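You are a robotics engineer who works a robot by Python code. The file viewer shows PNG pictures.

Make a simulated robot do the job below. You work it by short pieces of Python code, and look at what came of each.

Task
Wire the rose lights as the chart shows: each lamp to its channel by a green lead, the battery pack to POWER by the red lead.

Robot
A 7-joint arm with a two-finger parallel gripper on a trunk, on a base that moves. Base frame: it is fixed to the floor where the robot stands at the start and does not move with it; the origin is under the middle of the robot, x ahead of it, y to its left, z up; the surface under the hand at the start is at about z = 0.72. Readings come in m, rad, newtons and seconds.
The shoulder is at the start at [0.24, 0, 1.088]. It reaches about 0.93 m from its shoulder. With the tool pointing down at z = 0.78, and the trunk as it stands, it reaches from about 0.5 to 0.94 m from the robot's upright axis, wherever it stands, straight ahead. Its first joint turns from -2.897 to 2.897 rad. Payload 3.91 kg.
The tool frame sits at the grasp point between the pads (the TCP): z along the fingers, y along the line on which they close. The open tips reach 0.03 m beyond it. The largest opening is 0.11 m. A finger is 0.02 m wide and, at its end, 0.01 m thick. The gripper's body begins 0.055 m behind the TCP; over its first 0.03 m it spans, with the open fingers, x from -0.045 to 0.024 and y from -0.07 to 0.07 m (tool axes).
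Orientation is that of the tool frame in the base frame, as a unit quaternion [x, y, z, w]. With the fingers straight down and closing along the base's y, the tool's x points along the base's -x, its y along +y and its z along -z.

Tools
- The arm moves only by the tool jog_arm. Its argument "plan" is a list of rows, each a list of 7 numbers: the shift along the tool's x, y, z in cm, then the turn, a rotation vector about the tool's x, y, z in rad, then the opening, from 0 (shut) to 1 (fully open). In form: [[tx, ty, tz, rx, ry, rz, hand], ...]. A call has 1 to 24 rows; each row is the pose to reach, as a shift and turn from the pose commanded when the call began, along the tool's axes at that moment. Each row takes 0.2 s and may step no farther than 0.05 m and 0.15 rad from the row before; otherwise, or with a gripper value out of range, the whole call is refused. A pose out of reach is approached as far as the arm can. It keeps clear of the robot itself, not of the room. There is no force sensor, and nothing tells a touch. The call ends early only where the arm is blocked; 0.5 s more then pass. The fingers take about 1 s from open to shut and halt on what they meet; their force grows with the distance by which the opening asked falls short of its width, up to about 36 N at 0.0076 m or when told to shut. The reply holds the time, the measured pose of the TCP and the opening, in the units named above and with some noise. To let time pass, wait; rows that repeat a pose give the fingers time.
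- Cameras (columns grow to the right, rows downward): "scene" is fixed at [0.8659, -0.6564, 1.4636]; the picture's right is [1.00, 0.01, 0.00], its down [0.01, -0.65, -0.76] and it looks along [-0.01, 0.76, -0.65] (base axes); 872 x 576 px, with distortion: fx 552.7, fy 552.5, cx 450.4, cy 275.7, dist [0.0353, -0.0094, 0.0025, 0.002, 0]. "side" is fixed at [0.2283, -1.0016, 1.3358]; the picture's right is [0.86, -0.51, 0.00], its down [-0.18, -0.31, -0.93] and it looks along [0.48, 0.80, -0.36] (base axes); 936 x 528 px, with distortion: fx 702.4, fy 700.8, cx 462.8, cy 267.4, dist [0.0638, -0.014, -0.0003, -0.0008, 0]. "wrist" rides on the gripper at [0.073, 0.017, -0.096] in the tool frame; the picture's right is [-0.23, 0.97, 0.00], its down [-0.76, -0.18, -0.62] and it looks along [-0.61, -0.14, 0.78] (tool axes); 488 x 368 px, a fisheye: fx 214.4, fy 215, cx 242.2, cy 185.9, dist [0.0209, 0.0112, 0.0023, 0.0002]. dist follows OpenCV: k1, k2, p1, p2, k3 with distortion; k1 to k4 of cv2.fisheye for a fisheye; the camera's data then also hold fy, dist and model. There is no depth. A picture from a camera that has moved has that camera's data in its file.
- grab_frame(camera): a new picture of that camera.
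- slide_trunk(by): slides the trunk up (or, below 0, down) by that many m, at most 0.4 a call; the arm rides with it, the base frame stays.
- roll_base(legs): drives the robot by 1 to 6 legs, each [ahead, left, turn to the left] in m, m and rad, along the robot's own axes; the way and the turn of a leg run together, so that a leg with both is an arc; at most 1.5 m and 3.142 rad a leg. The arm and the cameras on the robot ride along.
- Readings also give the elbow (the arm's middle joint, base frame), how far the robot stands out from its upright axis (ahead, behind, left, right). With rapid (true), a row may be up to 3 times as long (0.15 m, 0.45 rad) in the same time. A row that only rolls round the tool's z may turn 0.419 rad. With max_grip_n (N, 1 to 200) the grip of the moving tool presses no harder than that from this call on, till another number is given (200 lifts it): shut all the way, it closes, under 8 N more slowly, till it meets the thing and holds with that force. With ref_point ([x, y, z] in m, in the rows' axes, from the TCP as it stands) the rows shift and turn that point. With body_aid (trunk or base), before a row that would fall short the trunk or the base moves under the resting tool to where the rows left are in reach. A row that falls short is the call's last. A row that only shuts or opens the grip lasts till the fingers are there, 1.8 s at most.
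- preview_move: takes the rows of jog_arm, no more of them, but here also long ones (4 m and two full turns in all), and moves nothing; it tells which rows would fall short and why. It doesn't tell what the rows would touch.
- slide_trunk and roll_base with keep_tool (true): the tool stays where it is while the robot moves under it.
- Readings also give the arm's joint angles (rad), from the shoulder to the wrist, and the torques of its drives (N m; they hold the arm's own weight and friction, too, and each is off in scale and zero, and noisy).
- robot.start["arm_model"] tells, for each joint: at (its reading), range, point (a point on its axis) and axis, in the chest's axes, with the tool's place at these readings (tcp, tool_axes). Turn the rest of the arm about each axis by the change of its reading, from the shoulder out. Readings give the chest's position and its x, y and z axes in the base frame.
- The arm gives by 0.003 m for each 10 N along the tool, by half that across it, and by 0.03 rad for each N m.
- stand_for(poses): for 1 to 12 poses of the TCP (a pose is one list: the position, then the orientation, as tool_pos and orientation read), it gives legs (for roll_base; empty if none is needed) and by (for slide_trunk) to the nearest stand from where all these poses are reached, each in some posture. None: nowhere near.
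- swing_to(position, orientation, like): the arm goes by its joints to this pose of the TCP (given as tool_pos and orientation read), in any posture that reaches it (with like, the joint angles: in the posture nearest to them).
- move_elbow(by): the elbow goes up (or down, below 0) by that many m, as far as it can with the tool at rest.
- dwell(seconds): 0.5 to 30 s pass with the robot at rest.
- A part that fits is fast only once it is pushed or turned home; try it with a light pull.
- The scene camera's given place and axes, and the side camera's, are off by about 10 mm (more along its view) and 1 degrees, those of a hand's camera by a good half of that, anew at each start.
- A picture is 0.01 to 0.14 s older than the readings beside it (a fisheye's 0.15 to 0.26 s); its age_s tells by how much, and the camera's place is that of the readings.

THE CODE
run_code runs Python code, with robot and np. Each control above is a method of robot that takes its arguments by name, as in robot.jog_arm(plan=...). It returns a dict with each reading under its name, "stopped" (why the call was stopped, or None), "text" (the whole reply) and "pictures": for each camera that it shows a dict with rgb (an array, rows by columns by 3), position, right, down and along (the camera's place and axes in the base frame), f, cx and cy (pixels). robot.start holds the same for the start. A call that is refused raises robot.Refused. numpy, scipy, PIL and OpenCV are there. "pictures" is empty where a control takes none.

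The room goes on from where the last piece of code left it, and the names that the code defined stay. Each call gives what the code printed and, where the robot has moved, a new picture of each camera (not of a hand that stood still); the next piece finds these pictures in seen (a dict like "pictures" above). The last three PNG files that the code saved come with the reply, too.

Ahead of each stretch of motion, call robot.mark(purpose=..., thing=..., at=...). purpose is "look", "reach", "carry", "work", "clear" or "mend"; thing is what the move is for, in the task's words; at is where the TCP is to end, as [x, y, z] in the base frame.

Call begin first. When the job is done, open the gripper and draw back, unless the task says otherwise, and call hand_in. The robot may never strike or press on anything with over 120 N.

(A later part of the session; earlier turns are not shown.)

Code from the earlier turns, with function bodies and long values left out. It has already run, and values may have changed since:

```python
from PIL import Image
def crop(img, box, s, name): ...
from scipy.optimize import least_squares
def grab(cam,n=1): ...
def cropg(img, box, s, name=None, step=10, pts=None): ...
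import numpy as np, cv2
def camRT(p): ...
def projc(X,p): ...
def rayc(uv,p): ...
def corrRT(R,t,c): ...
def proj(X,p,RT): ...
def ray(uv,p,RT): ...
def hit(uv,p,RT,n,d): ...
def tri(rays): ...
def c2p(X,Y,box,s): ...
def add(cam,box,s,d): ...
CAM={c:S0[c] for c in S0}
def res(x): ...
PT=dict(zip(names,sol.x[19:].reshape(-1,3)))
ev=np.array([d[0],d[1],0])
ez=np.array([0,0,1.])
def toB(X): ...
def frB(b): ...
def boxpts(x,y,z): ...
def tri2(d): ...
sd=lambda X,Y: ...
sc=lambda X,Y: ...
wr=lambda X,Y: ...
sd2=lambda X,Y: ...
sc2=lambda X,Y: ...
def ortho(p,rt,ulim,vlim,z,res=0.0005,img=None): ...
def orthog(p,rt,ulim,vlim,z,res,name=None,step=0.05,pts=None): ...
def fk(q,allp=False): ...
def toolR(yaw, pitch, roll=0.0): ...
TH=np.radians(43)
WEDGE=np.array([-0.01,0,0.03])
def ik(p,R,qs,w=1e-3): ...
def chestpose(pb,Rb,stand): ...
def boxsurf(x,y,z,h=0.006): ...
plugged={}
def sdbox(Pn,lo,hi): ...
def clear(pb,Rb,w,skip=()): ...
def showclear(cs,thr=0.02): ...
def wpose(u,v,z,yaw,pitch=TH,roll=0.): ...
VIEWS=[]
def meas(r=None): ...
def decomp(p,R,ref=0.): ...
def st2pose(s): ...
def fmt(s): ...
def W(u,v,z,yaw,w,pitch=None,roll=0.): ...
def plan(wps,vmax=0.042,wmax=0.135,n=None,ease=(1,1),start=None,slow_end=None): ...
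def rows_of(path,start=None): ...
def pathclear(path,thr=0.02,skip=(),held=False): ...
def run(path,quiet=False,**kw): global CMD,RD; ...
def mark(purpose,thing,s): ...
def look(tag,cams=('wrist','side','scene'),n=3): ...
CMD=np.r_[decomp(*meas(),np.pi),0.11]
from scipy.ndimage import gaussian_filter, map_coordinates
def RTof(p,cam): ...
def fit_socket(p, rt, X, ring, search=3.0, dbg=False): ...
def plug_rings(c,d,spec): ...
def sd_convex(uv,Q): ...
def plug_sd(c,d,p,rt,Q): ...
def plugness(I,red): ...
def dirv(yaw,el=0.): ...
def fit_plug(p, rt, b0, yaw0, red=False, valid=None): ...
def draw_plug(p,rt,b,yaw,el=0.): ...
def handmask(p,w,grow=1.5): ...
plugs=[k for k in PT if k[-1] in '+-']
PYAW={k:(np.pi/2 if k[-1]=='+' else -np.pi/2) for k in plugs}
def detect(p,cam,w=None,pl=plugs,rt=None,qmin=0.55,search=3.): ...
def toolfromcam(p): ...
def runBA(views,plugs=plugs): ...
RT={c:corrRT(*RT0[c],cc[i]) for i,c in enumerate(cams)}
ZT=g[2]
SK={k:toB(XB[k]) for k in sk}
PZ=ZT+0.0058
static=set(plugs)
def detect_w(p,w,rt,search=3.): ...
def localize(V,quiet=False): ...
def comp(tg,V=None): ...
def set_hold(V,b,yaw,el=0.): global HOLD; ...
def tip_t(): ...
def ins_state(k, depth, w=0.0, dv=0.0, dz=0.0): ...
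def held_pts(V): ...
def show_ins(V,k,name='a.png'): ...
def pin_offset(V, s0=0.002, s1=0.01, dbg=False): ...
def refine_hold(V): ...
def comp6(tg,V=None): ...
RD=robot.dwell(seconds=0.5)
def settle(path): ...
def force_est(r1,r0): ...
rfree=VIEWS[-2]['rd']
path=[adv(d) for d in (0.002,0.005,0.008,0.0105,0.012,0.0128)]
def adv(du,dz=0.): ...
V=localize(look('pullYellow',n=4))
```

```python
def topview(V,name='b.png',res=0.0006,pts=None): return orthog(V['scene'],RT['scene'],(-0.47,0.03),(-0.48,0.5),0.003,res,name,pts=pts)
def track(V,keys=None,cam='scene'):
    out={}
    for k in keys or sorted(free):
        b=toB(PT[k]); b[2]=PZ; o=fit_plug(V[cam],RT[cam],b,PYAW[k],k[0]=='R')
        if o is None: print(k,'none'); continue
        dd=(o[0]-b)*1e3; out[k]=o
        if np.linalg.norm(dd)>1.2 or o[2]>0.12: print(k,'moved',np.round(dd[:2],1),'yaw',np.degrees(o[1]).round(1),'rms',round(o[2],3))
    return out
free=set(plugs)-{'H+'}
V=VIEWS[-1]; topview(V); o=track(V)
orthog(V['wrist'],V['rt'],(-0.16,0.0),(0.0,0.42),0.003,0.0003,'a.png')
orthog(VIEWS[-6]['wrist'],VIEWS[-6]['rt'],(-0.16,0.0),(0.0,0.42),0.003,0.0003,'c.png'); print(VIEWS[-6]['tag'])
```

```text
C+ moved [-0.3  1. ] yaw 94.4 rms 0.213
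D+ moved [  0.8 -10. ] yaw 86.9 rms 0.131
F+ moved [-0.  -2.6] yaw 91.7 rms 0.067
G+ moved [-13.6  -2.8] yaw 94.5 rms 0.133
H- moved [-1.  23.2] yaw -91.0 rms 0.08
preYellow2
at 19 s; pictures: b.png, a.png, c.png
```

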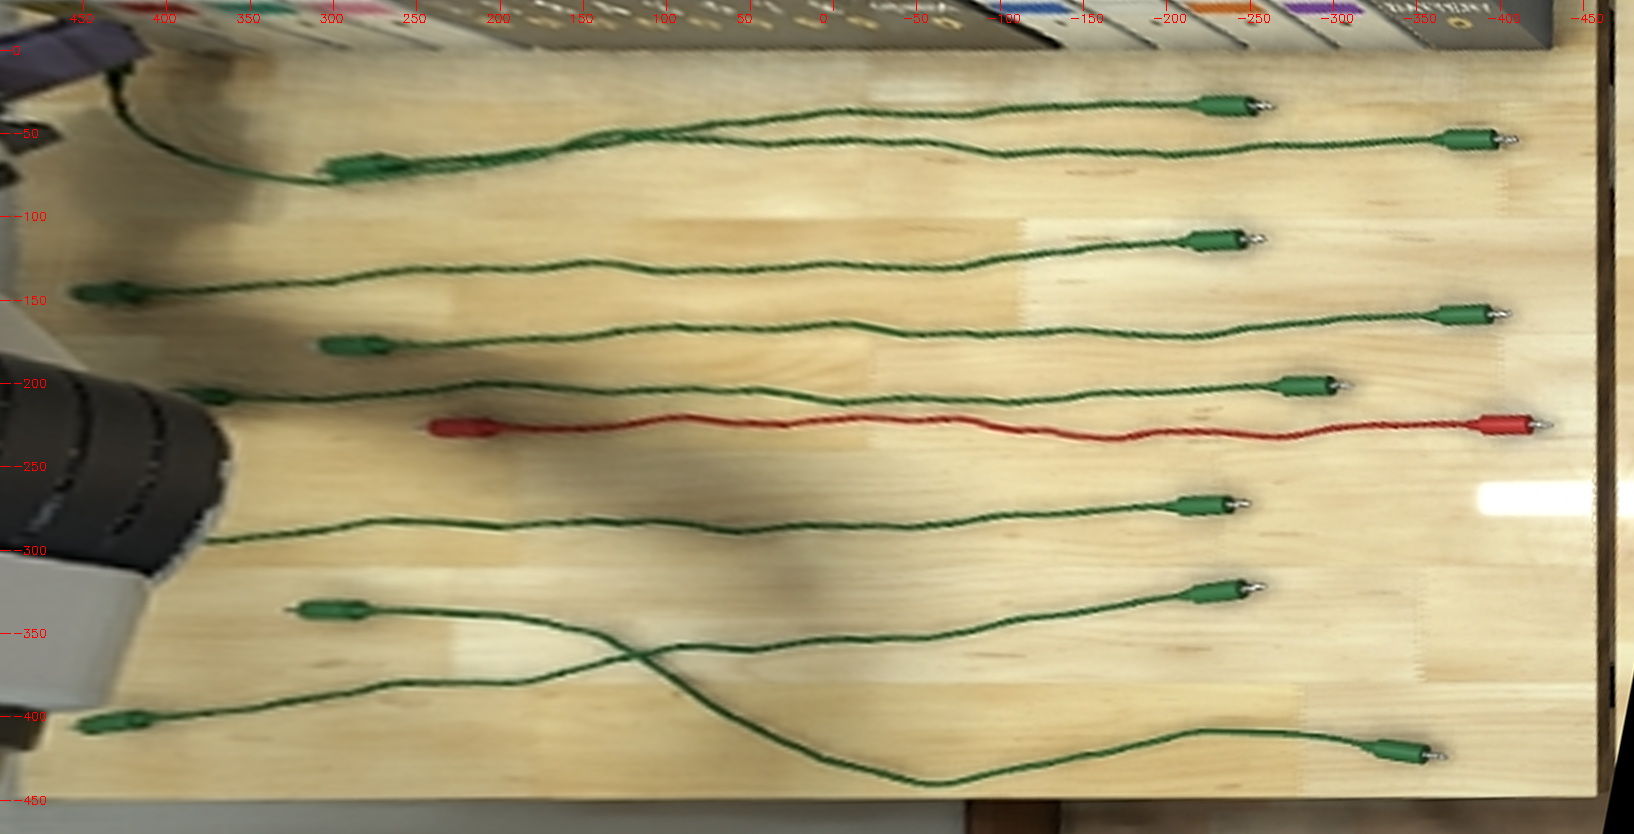

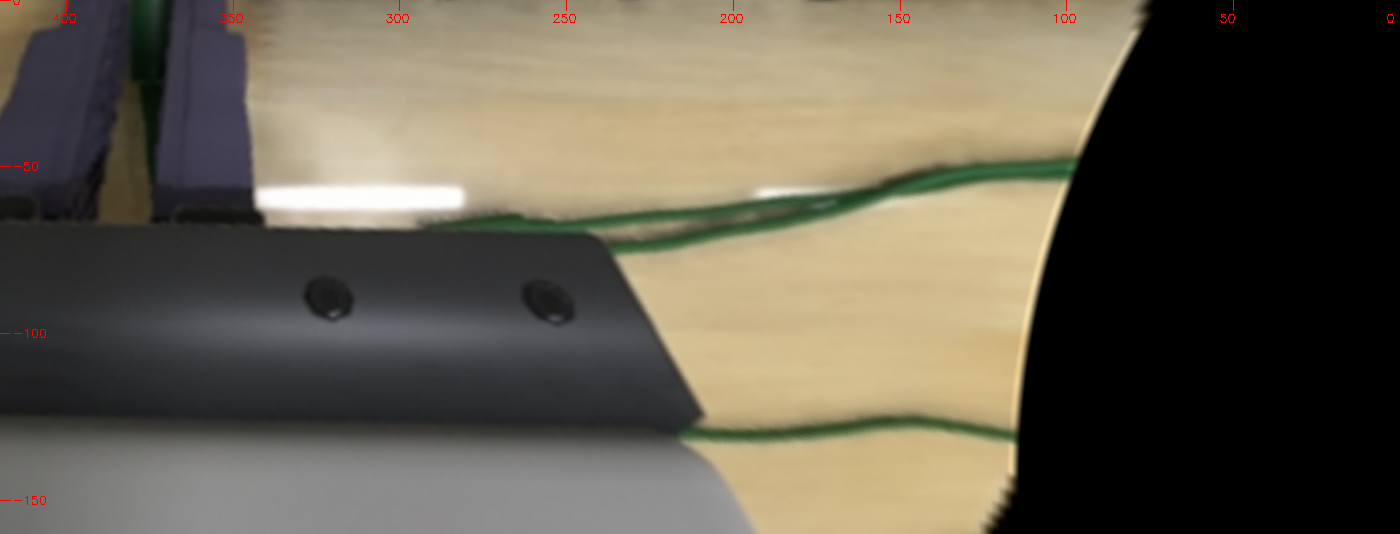

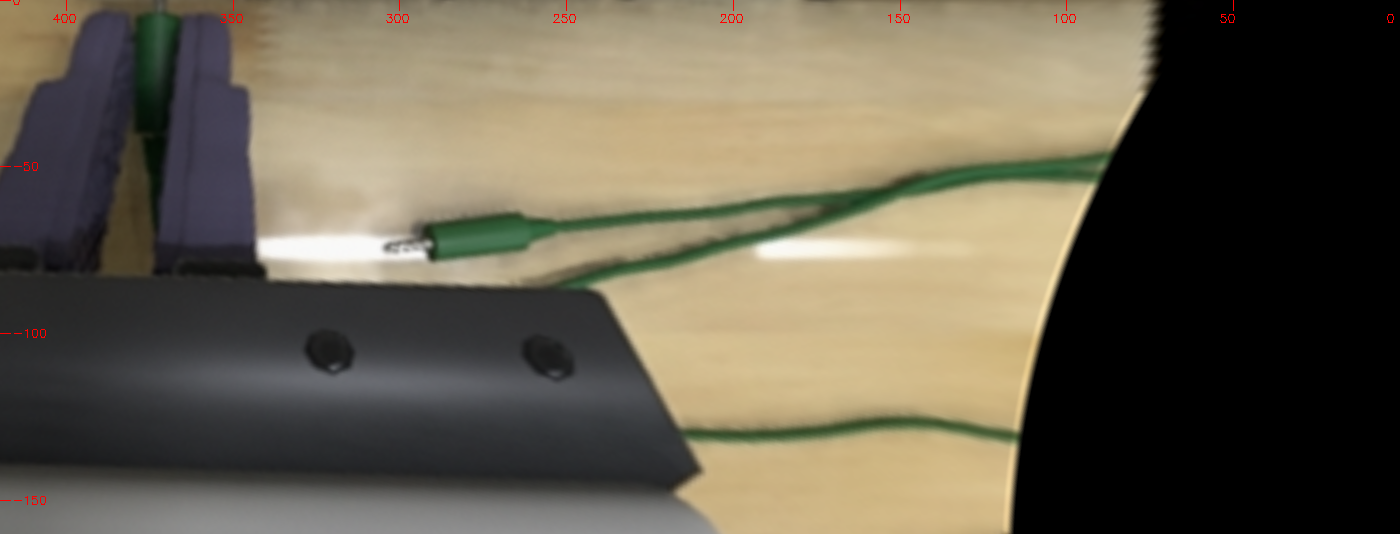

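```python
def setplug(k,o): PT[k]=frB(o[0]); PYAW[k]=o[1]
for k in ('G+','H-'): setplug(k,o[k]); static.discard(k)
OFF=np.array([-0.0018,0.0005,-0.0003,0,0,0])
def grasp_state(k,yaw=None,back=0.0045,z=0.0012,w=0.028):
    b=toB(PT[k]); y=PYAW[k] if yaw is None else np.radians(yaw)
    return np.array([b[0]-back*np.cos(y),b[1]-back*np.sin(y),ZT+z,y,TH,0,w])
def nom(s): s=s.copy(); s[:6]-=OFF; return s
def true_clear(path,off,thr=0.02,skip=()):
    Pp=np.array([CMD]+list(path)); Pp=np.vstack([Pp,(Pp[1:]+Pp[:-1])/2]); Pp[:,:6]+=off
    return {k:float(v) for k,v in showclear([clear(*st2pose(s),max(s[6],0.011)+0.002,skip) for s in Pp],thr).items()}
gs=grasp_state('H-',-60,back=0.0055); print(fmt(gs),showclear([clear(*st2pose(gs),0.03)]))
hov=gs+[-0.008,0.003,0.026,0,0,0,0]
op=CMD.copy(); op[6]=0.022
path=plan([op+[-0.022,0,0.028,0,0,0,0],W(-0.075,0.30,0.09,-6,0.024),W(-0.085,-0.1,0.085,-48,0.028),nom(hov+[-0.012,0.02,0.025,0.02,0,0,0]),nom(hov)],start=op,vmax=0.045)
path=settle(path); print(len(path),true_clear(path,OFF,0.03,skip=('yellow',)))
print(robot.preview_move(plan=rows_of(path))['text'])
```

```text
[ -37.14 -233.86    1.5   -60.     43.      0.  ] {'body-row': np.float64(9.1), 'body-rose': np.float64(4.4), 'fing-table': np.float64(1.5), 'fing-row': np.float64(8.2)}
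19 {'body-row': 28.3, 'body-rose': 10.1, 'fing-table': 27.5, 'fing-row': 2.6, 'fing-rose': 28.8}
every row is in reach
at 19 s; pictures: scene, wrist, side
```

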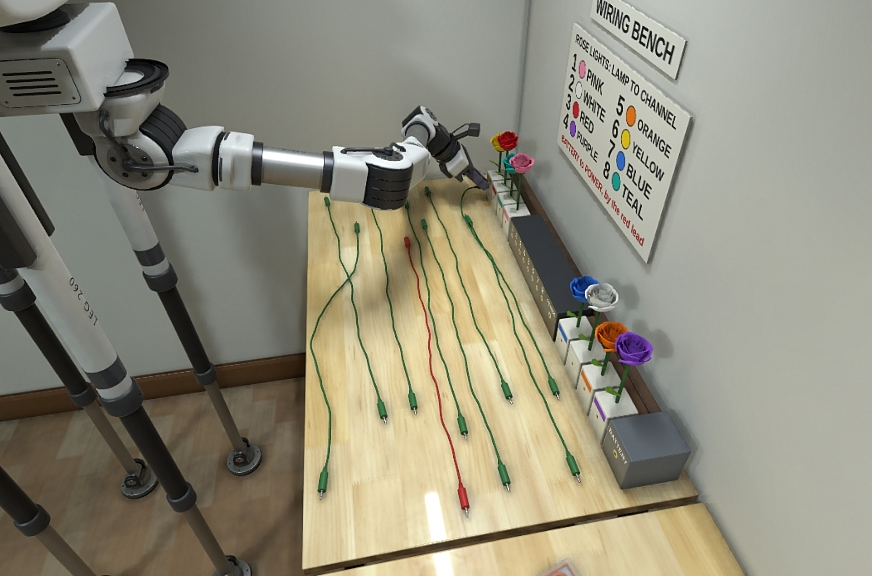

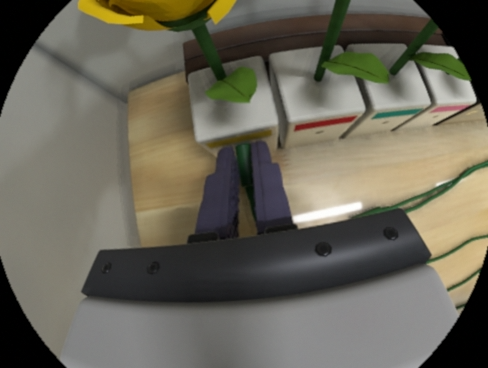

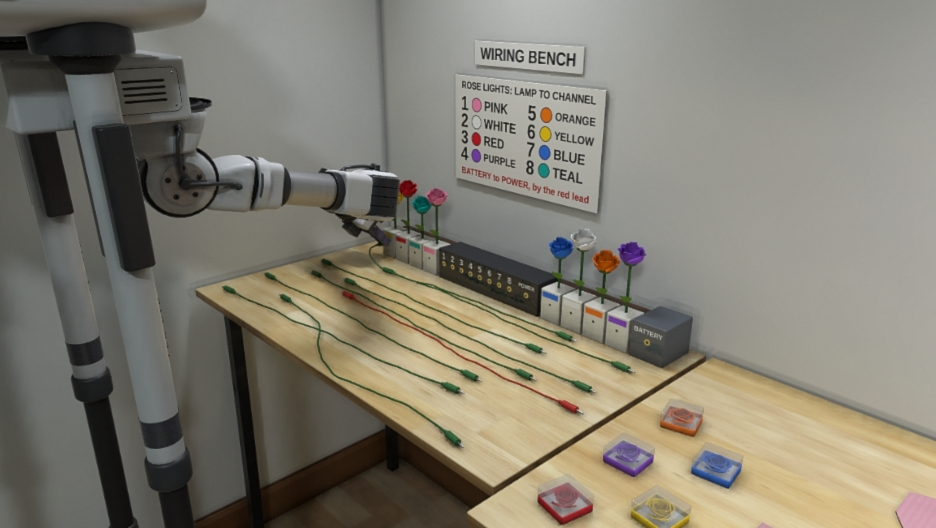

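```python
gs=grasp_state('H-',-57,back=0.0055,w=0.026); print(fmt(gs),showclear([clear(*st2pose(gs),0.028)]))
hov=gs+[-0.008,0.003,0.024,0,0,0,0]
def release(w=0.021):
    op=CMD.copy(); op[6]=w
    mark('clear','plugged-in plug',op+[-0.022,0,0.028,0,0,0,0]); run([op],quiet=True); return op
op=release()
path=settle(plan([op+[-0.022,0,0.028,0,0,0,0],W(-0.075,0.30,0.09,-6,0.024),W(-0.085,-0.1,0.085,-46,0.026),nom(hov+[-0.012,0.02,0.025,0.02,0,0,0]),nom(hov)],vmax=0.045))
print(len(path),true_clear(path,OFF,0.03,skip=('yellow',)))
mark('reach','green lead, other plug',gs)
run(path)
V=localize(look('hoverH-',n=4)); p=V['wrist']
def see_plug(V,k,name='a.png',yaw=None):
    p=V['wrist']; b=toB(PT[k]); b[2]=PZ
    o=fit_plug(p,V['rt'],b,PYAW[k] if yaw is None else yaw,k[0]=='R',valid=handmask(p,V['rd']['width']+0.002,2))
    print(k,np.round(o[0]*1e3,2),'yaw',np.degrees(o[1]).round(2),'rms',round(o[2],3),'grow',round(o[3],2),'shift',np.round((o[0]-b)*1e3,1))
    if name:
        a=cropg(p['rgb'],(170,90,330,240),5,None,step=20); b=cropg(p['rgb'],(170,90,330,240),5,None,step=20,pts=draw_plug(p,V['rt'],o[0],o[1])[::-1][::1])
        Image.fromarray(np.hstack([a,b])).save(name)
    return o
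o=see_plug(V,'H-')
c=np.round(proj(frB(SK['yellow']),CAM['side'],RT['side'])[0]).astype(int); cropg(V['side']['rgb'],(c[0]-50,c[1]-20,c[0]+50,c[1]+45),12,'b.png')
```

```text
[ -37.38 -234.01    1.5   -57.     43.      0.  ] {'body-row': np.float64(12.1), 'body-rose': np.float64(7.7), 'fing-table': np.float64(1.5), 'fing-row': np.float64(9.3)}
19 {'body-rose': 13.4, 'fing-table': 25.5, 'fing-row': 2.6, 'fing-rose': 28.8}
t 23.9 at [ -42.91 -233.18   26.24  -56.7    43.02    0.13] err [ 0.68 -1.67  0.44  0.3   0.02  0.13] w 0.0255 q [1.126, 1.361, -1.794, 1.632, -2.56, 1.408, 1.698]
  drop F- [-0.2  1.2]
hoverH- vis [ -45.03 -230.76   25.53  -56.98   42.94   -0.14] off [-1.45  0.75 -0.27  0.02 -0.06 -0.14] d [ 0.4  2.2 -3.4 -0.2  1.2  0.7] sd [0.12 0.1  0.17] rms 0.16 ['blue', 'white', 'orange', 'purple', 'D-', 'E-', 'G-', 'R-']
H- [ -34.13 -239.65    6.1 ] yaw -91.26 rms 0.067 grow -0.04 shift [ 0.3 -1.   0. ]
at 24 s; pictures: scene, wrist, side, a.png, b.png
```

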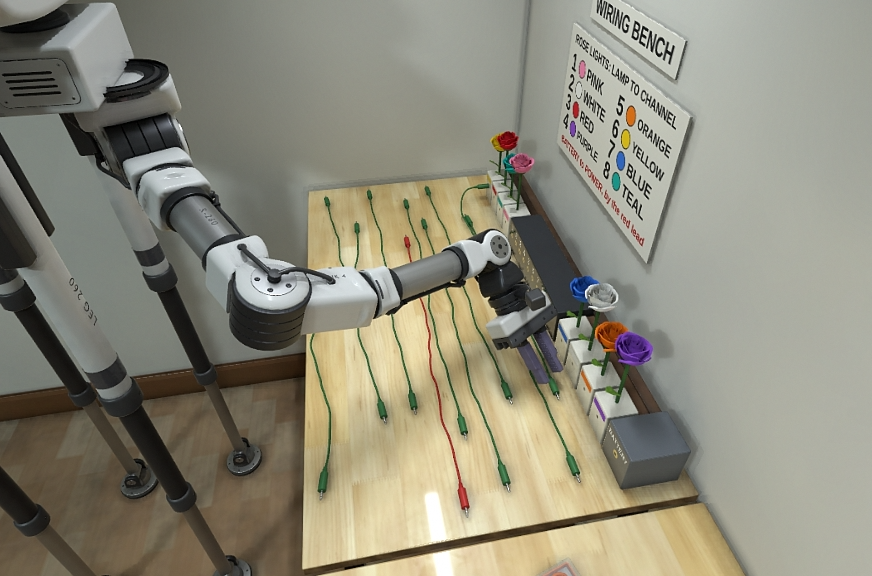

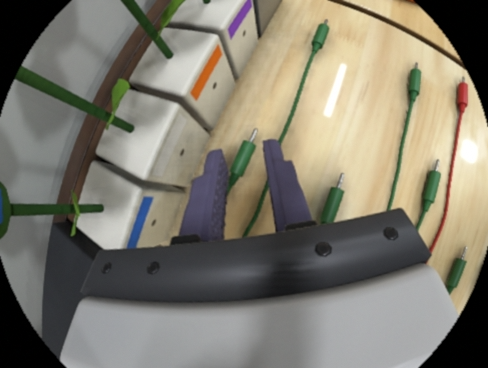

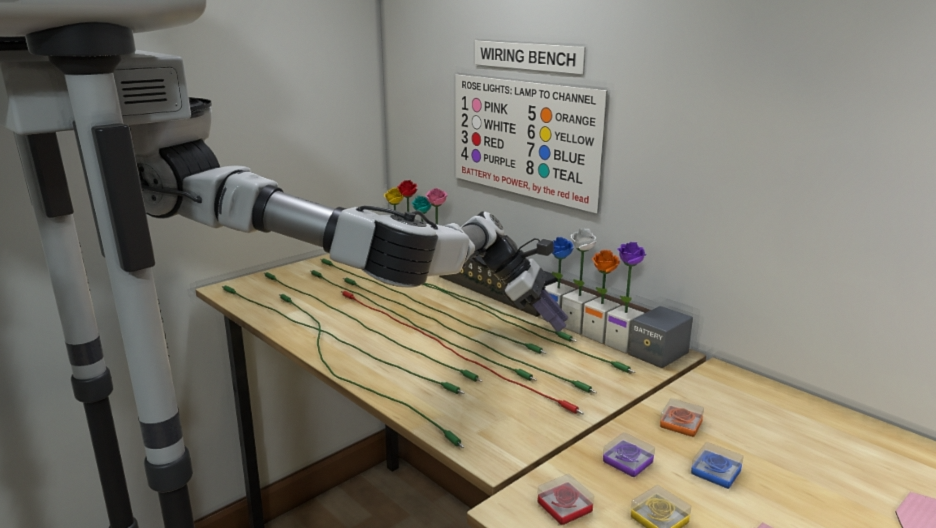

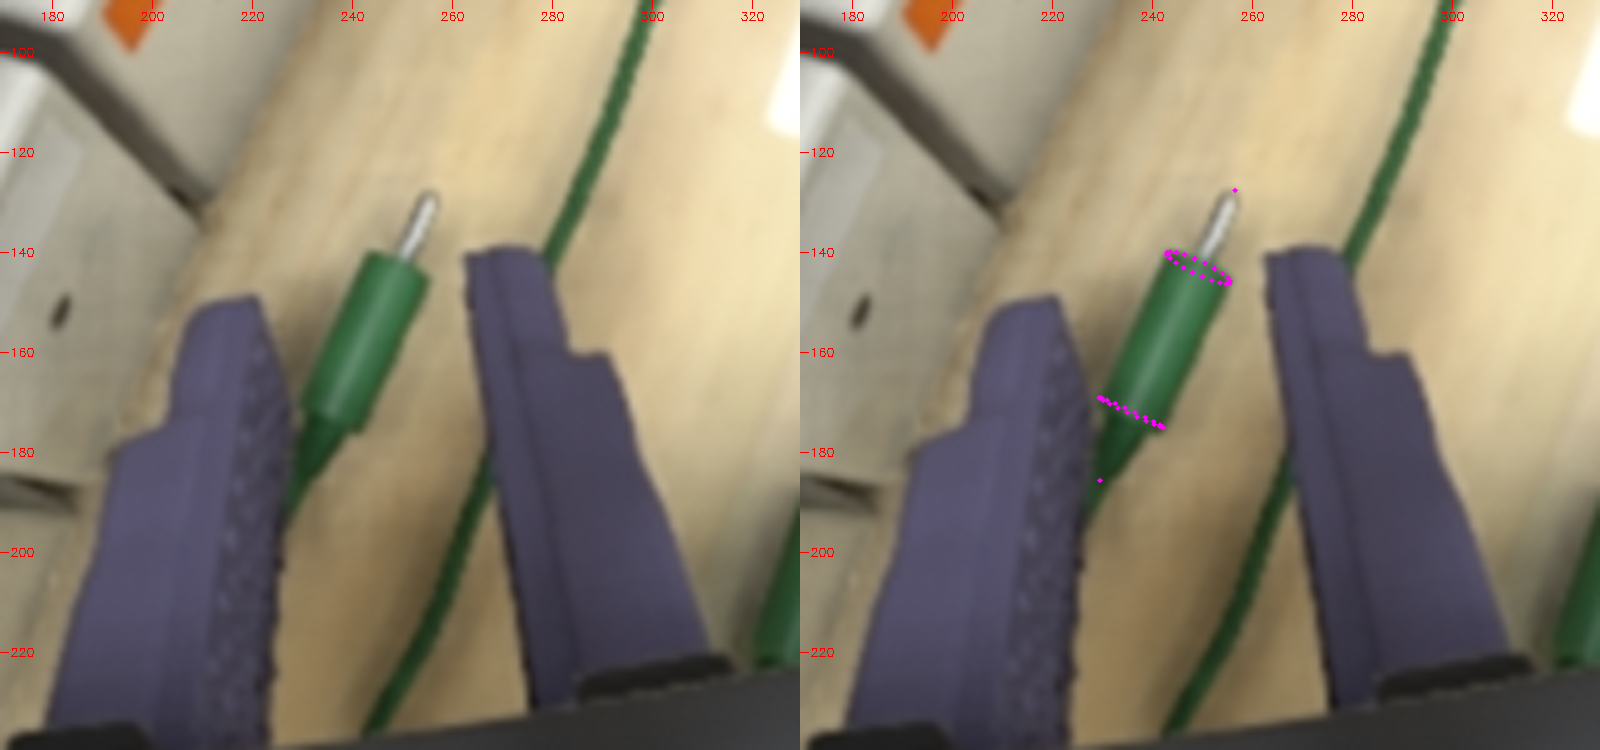

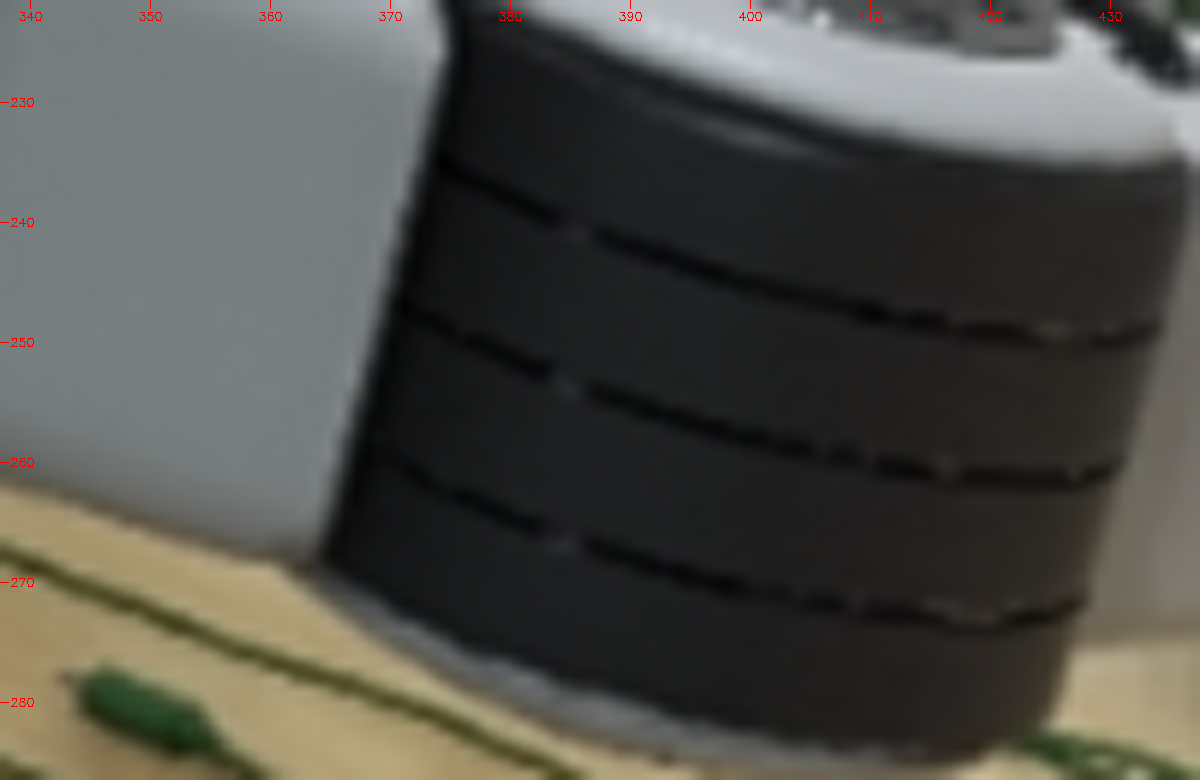

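```python
setplug('H-',o)
def comp(tg,V=None):
    V=V or VIEWS[-1]; s=tg.copy(); s[:3]-=V['off'][:3]; return s
def take(k,gs,via=()):
    path=list(plan([comp(v) for v in via]+[comp(gs)],vmax=0.014)); s=path[-1].copy(); s[6]=0
    static.discard(k); free.discard(k)
    run(path+[s])
    V=localize(look('held'+k,n=3))
    M=V['st']; b=np.array([M[0]+0.004*np.cos(M[3]),M[1]+0.004*np.sin(M[3]),PZ]); PT[k]=frB(b)
    o=see_plug(V,k,None,yaw=M[3]); set_hold(V,o[0],o[1]); refine_hold(V); HOLD['key']=k
    p=V['wrist']; a=cropg(p['rgb'],(190,100,310,230),6,None,step=20); b=cropg(p['rgb'],(190,100,310,230),6,None,step=20,pts=proj(held_pts(V),p,V['rt']))
    Image.fromarray(np.hstack([a,b])).save('a.png')
    return V
gs=grasp_state('H-',-57,back=0.0055,z=0.0008,w=0.026)
V=take('H-',gs)
```

```text
t 25.6 at [ -36.3  -235.41    3.67  -57.05   43.15   -0.35] err [-0.63  0.38  2.3  -0.05  0.15 -0.35] w 0.0102 q [1.096, 1.33, -1.815, 1.562, -2.59, 1.374, 1.702]
  drop G- [ 1.3 -2.1]
heldH- vis [ -38.1  -234.93    1.57  -57.15   43.3    -0.43] off [-2.42  0.86  0.2  -0.15  0.3  -0.43] d [-1.6  1.  -0.3  0.1 -0.1 -1.1] sd [0.09 0.07 0.14] rms 0.11 ['blue', 'white', 'orange', 'purple', 'D-', 'E-']
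H- [ -33.38 -241.93    6.1 ] yaw -58.63 rms 0.051 grow -0.2 shift [ 2.5 -3.6  0. ]
hold: centre from wedge [8.46 0.13 4.49] yaw -1.48 el -0.31
pin offset -0.2 0.075
at 26 s; pictures: scene, wrist, side, a.png
```

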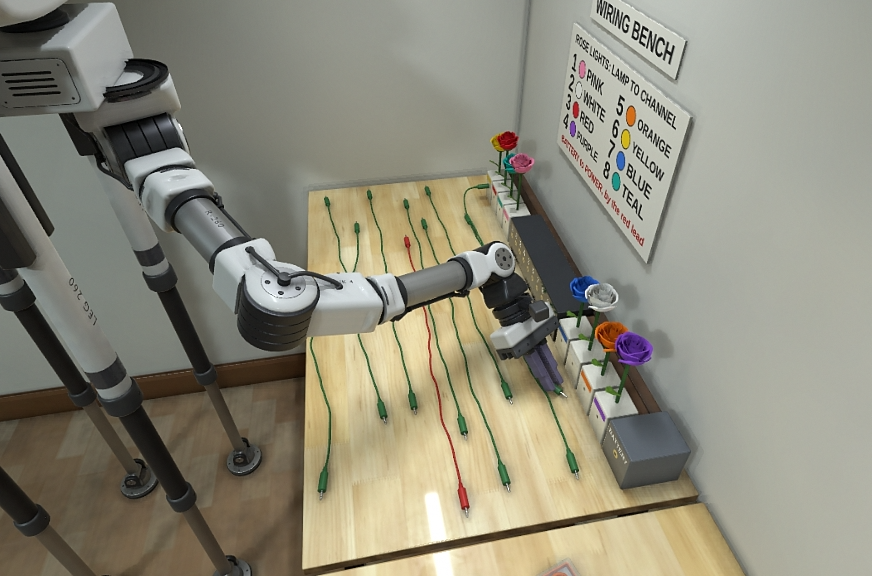

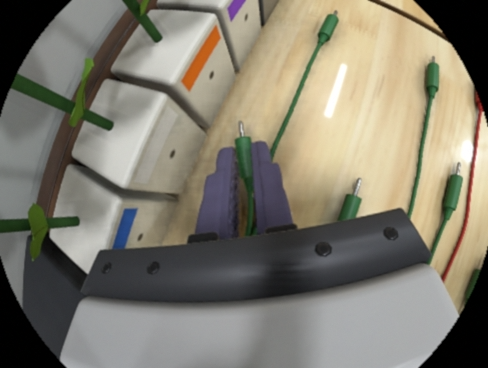

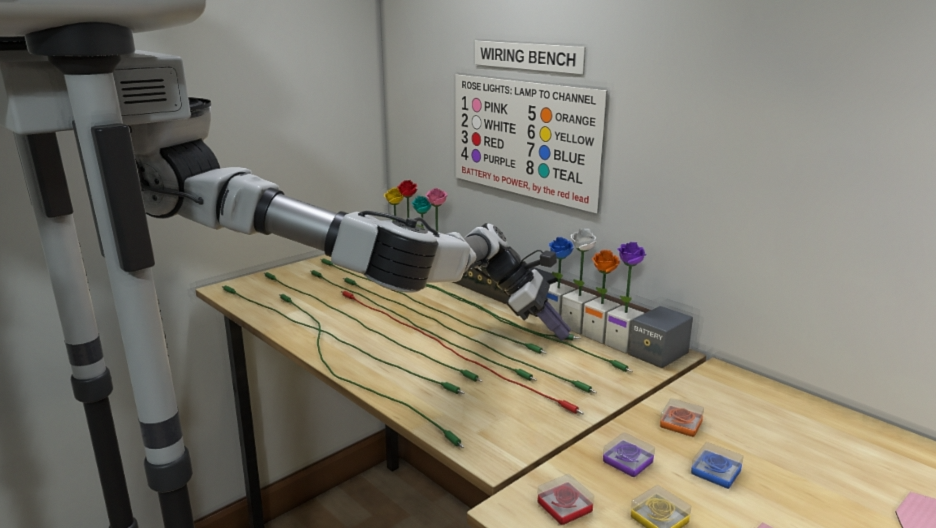

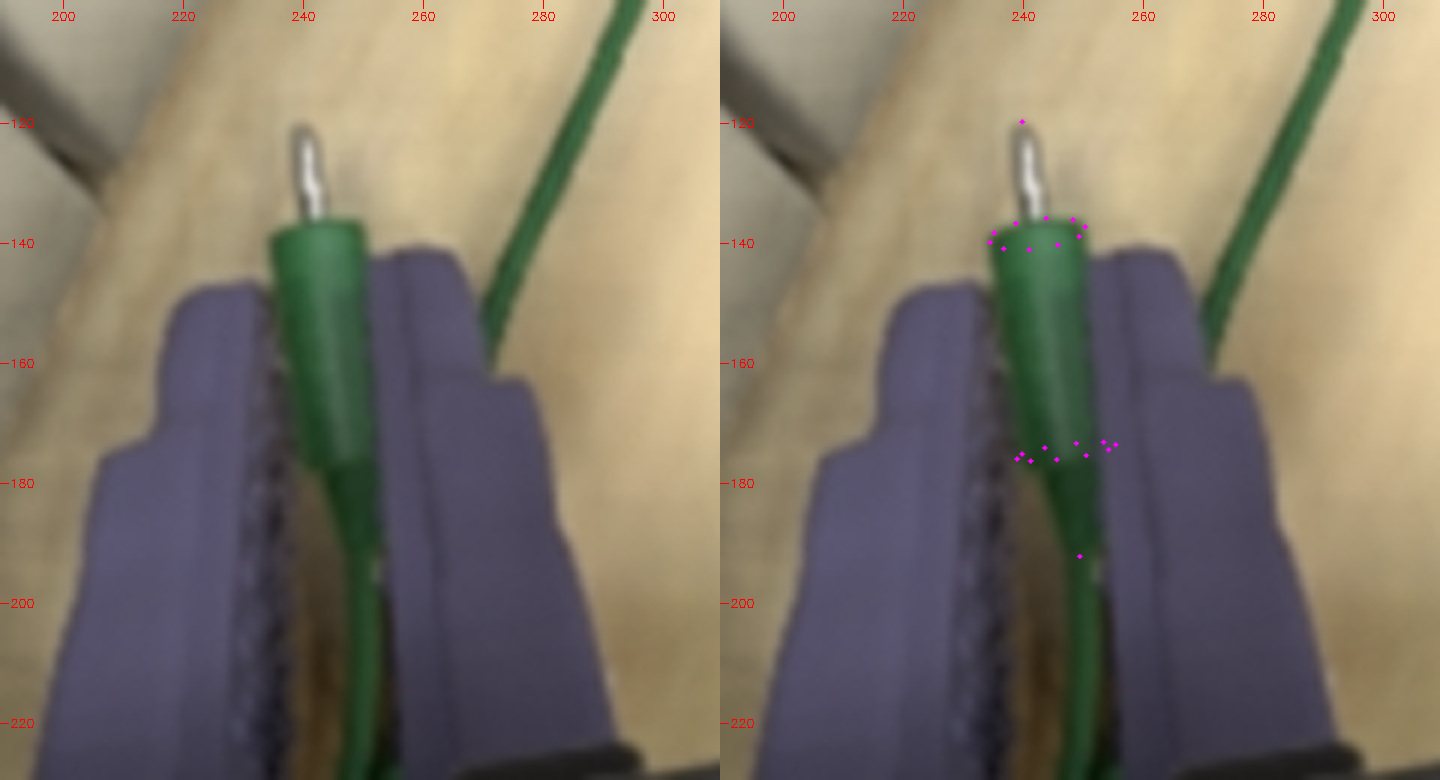

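```python
def carry(k,via,what,standoff=0.006,vmax=0.036):
    tg=nom(ins_state(k,-standoff))
    path=settle(plan(list(via)+[tg],vmax=vmax)); print(len(path),true_clear(path,OFF,0.015))
    mark('carry',what,ins_state(k,0.014)); run(path)
    V=localize(look('pre'+k,n=4)); show_ins(V,k); print('pin',np.round(pin_offset(V),4)); topview(V)
    return V
V=carry('c6',[W(-0.048,-0.232,0.022,-50,0),W(-0.066,-0.19,0.045,-22,0),W(-0.07,-0.06,0.045,0,0),W(-0.058,-0.002,0.038,1,0)],'green lead plug to channel 6')
```

```text
15 {'body-row': 12.0, 'body-rose': 7.9, 'fing-table': 1.1}
t 28.8 at [-39.68   3.87  37.05   1.68  43.5    0.18] err [ 0.44  0.27  1.48 -0.17  0.18  0.18] w 0.0107 q [1.091, 1.433, -1.897, 1.955, -2.559, 0.934, 1.227]
prec6 vis [-42.92   3.15  35.24   1.7   43.17   0.07] off [-2.8  -0.45 -0.34 -0.15 -0.14  0.07] d [-1.8  5.4 -0.1 -1.1 -0.5 -0.5] sd [0.09 0.12 0.15] rms 0.21 ['red', 'teal', 'pink', 'blue', 'power', 'c1', 'c2', 'c3', 'c5', 'D+', 'F+']
tip - socket (mm) [-6.99 -1.05 -0.12]
pin [0.0002 0.085 ]
at 29 s; pictures: scene, wrist, side, a.png, b.png
```

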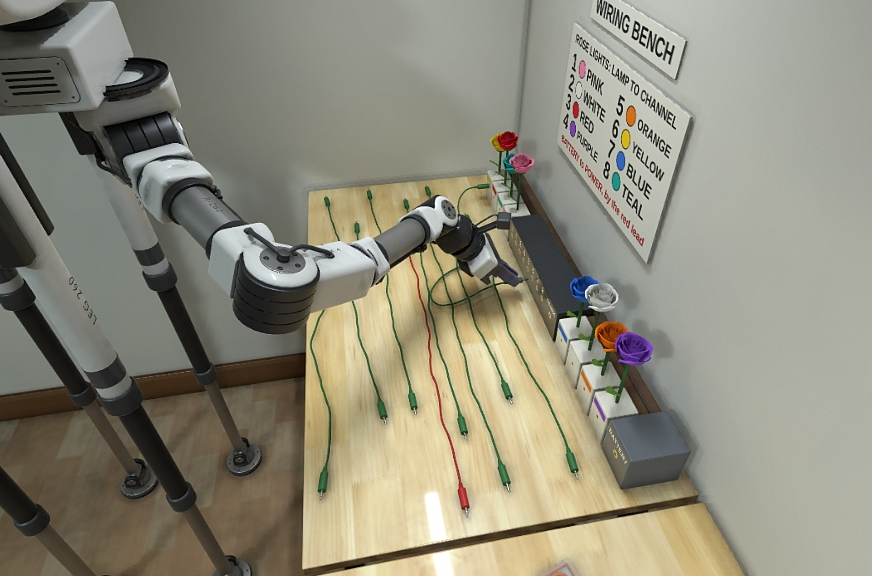

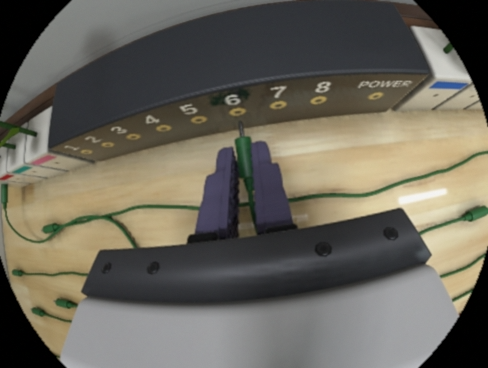

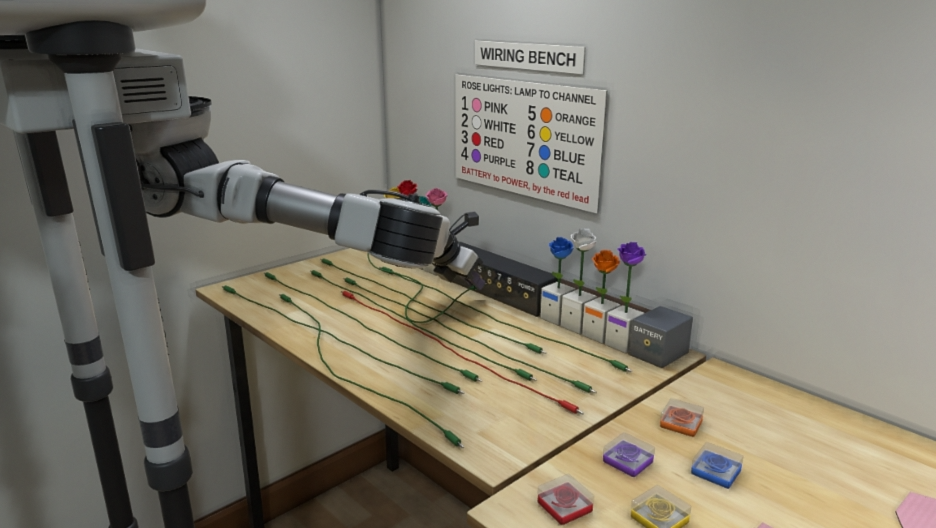

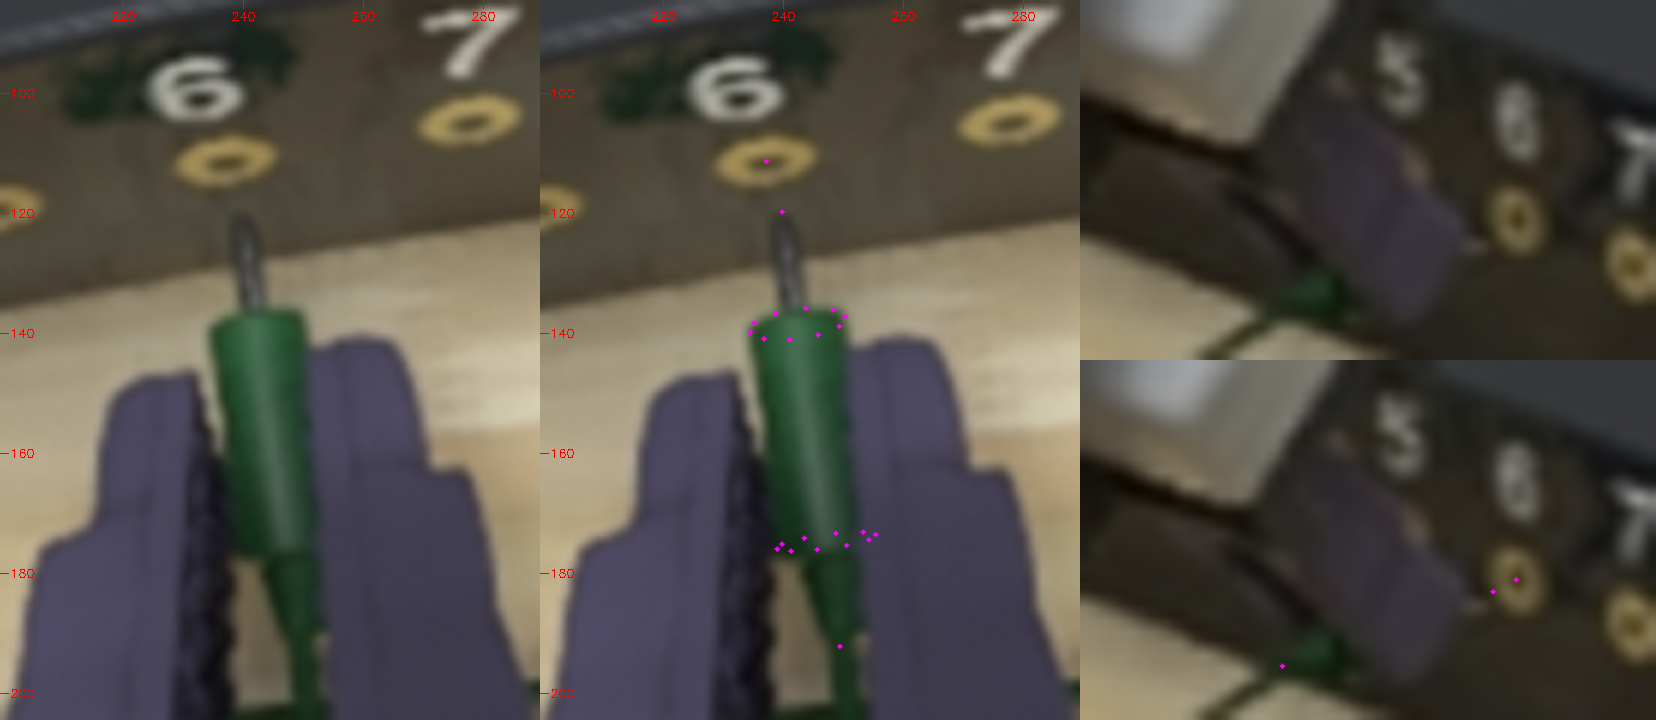

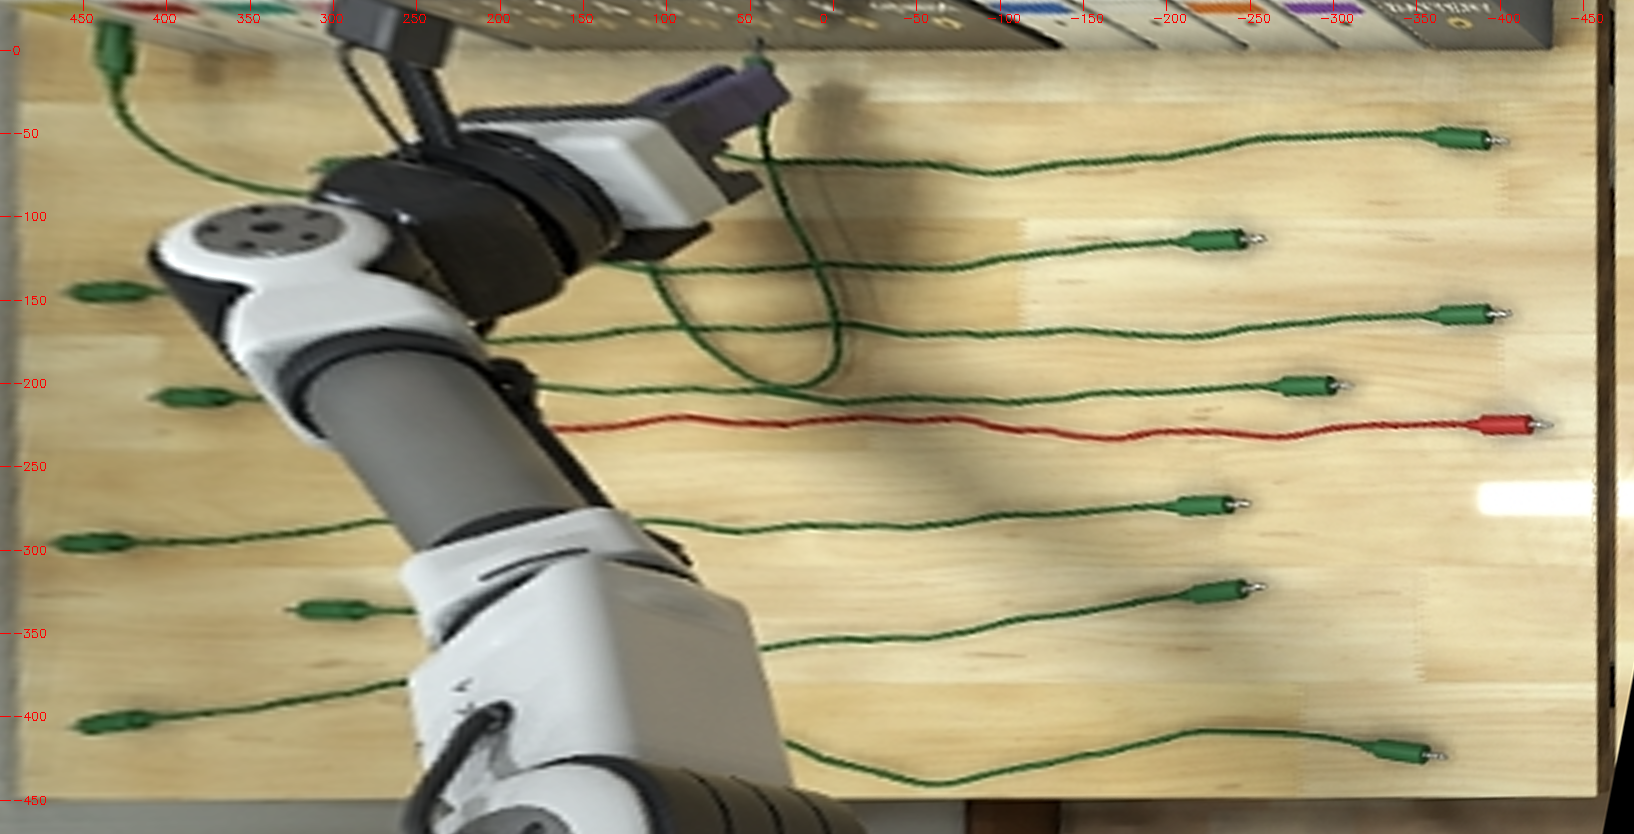

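```python
import inspect
def fit_socket(p,rt,X,ring,search=3.0,dbg=False):
    c0=proj(X,p,rt)[0]; H,Wd=p['rgb'].shape[:2]
    J=np.stack([(proj(X+e*0.001,p,rt)[0]-proj(X-e*0.001,p,rt)[0])/2 for e in (ev,ez)],1)
    Ji=np.linalg.inv(J); rad=7 if ring else 4.5
    h=int(np.ceil(np.abs(J).sum(1).max()*rad+search+3))
    x0,y0=int(round(c0[0]))-h,int(round(c0[1]))-h
    pad=40; Ip=np.pad(p['rgbf'],((pad,pad),(pad,pad),(0,0)),mode='edge')
    I=Ip[y0+pad:y0+pad+2*h+1,x0+pad:x0+pad+2*h+1]
    if I.shape[:2]!=(2*h+1,2*h+1): return None
    I=(I[...,0]+I[...,1])/2-(0.6*I[...,2] if ring else 0)
    ss=4; g=(np.arange((2*h+1)*ss)+0.5)/ss-0.5
    gx,gy=np.meshgrid(g+x0,g+y0); px,py=np.meshgrid(np.arange(2*h+1)+x0,np.arange(2*h+1)+y0)
    rr=np.linalg.norm(np.stack([gx-c0[0],gy-c0[1]],-1)@Ji.T,axis=-1)
    Ts=[gaussian_filter((rr<r0).astype(float),0.75*ss) for r0 in ((5.9,2.5) if ring else (2.4,))]
    def f(c,mask,full=False):
        xs=(px[mask]-(c[0]-c0[0])-x0+0.5)*ss-0.5; ys=(py[mask]-(c[1]-c0[1])-y0+0.5)*ss-0.5
        A=np.stack([map_coordinates(T,[ys,xs],order=1,mode='nearest') for T in Ts]+[np.ones(mask.sum())],1)
        b=I[mask]; k=np.linalg.lstsq(A,b,rcond=None)[0]; r=A@k-b
        return (r,k,1-r.var()/(b.var()+1e-6)) if full else r
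    def mk(c):
        d=np.stack([px-c[0],py-c[1]],-1); n=np.linalg.norm(d,axis=-1)+1e-9
        dm=d*(np.maximum(n-1.3,0)/n)[...,None]
        return np.linalg.norm(dm@Ji.T,axis=-1)<(6.4 if ring else 3.7)
    best=None
    for dx in np.arange(-search,search+.1,1.):
        for dy in np.arange(-search,search+.1,1.):
            c=c0+[dx,dy]; r,k,q=f(c,mk(c),True)
            if (k[0]>0)==ring and (best is None or q>best[0]): best=(q,c)
    if best is None: return None
    c=best[1]
    for it in range(2):
        m=mk(c); c=least_squares(lambda d:f(c+d,m),[0.,0.],x_scale=0.3,max_nfev=20).x+c
    r,k,q=f(c,m,True)
    if np.linalg.norm(c-c0)>search*1.6+0.5: return None
    return c,q,k[0]
static-={'G-','G+'}
V=localize(VIEWS[-1]); show_ins(V,'c6')
for k,(X,uv) in V['det2'].items(): print(k,np.round(proj(X,V['wrist'],V['rt'])[0]-uv,2),end='; ')
def tipoff(V,k): return toB(V['t']+V['R']@tip_t())-SK[k]
def enter(k,what):
    global rfree
    V=VIEWS[-1]; rfree=V['rd']; d0=tipoff(V,k)[0]; V['free']=True; HOLD['off']=V['off'].copy()
    mark('work',what,ins_state(k,0.014))
    path=[comp6(ins_state(k,d)) for d in (d0*0.65,d0*0.3,-0.0003,0.0015,0.0037,0.0055)]
    run(settle(path)); plugged[k]=HOLD['key']
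    V=localize(look('in'+k,n=3)); show_ins(V,k); print('force',force_est(RD,rfree))
    return V
V=enter('c6','green lead plug into channel 6')
```

```text
prec6 vis [-42.95   3.14  35.2    1.7   43.19   0.08] off [-2.83 -0.46 -0.37 -0.15 -0.12  0.08] d [-1.5  5.2 -0.1 -1.2 -0.5 -0.5] sd [0.08 0.08 0.14] rms 0.19 ['red', 'teal', 'pink', 'blue', 'power', 'c1', 'c2', 'c3', 'c4', 'c5', 'c6', 'c7', 'c8', 'D+', 'F+']
tip - socket (mm) [-7.02 -1.06 -0.15]
red [-0.37 -0.14]; teal [0.31 0.11]; pink [-0.04  0.02]; blue [ 0.01 -0.48]; power [ 0.08 -0.05]; c1 [0.01 0.22]; c2 [0.17 0.12]; c3 [-0.01  0.12]; c4 [0.12 0.19]; c5 [-0.06  0.02]; c6 [ 0.1  -0.01]; c7 [0.03 0.04]; c8 [-0.11 -0.07]; D+ [-0.11 -0.42]; F+ [-0.42 -0.12]; t 30.6 at [-27.19   1.81  37.12   1.81  43.36  -0.1 ] err [ 0.41 -2.75  1.48 -0.19 -0.08 -0.02] w 0.0107 q [1.061, 1.433, -1.887, 1.909, -2.536, 0.923, 1.206]
inc6 vis [-30.57   3.97  34.6    1.84  43.3   -0.13] off [-2.97 -0.59 -1.04 -0.16 -0.14 -0.05] d [ 1.2  1.1  1.7 -2.4 -0.7 -0.3] sd [0.11 0.09 0.2 ] rms 0.18 ['red', 'teal', 'pink', 'blue', 'power', 'c1', 'c2', 'c3', 'c4', 'c5', 'c7', 'c8']
tip - socket (mm) [ 5.36 -0.13 -0.68]
force [ 4.   3.3 -0.7]
at 31 s; pictures: scene, wrist, side, a.png
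```

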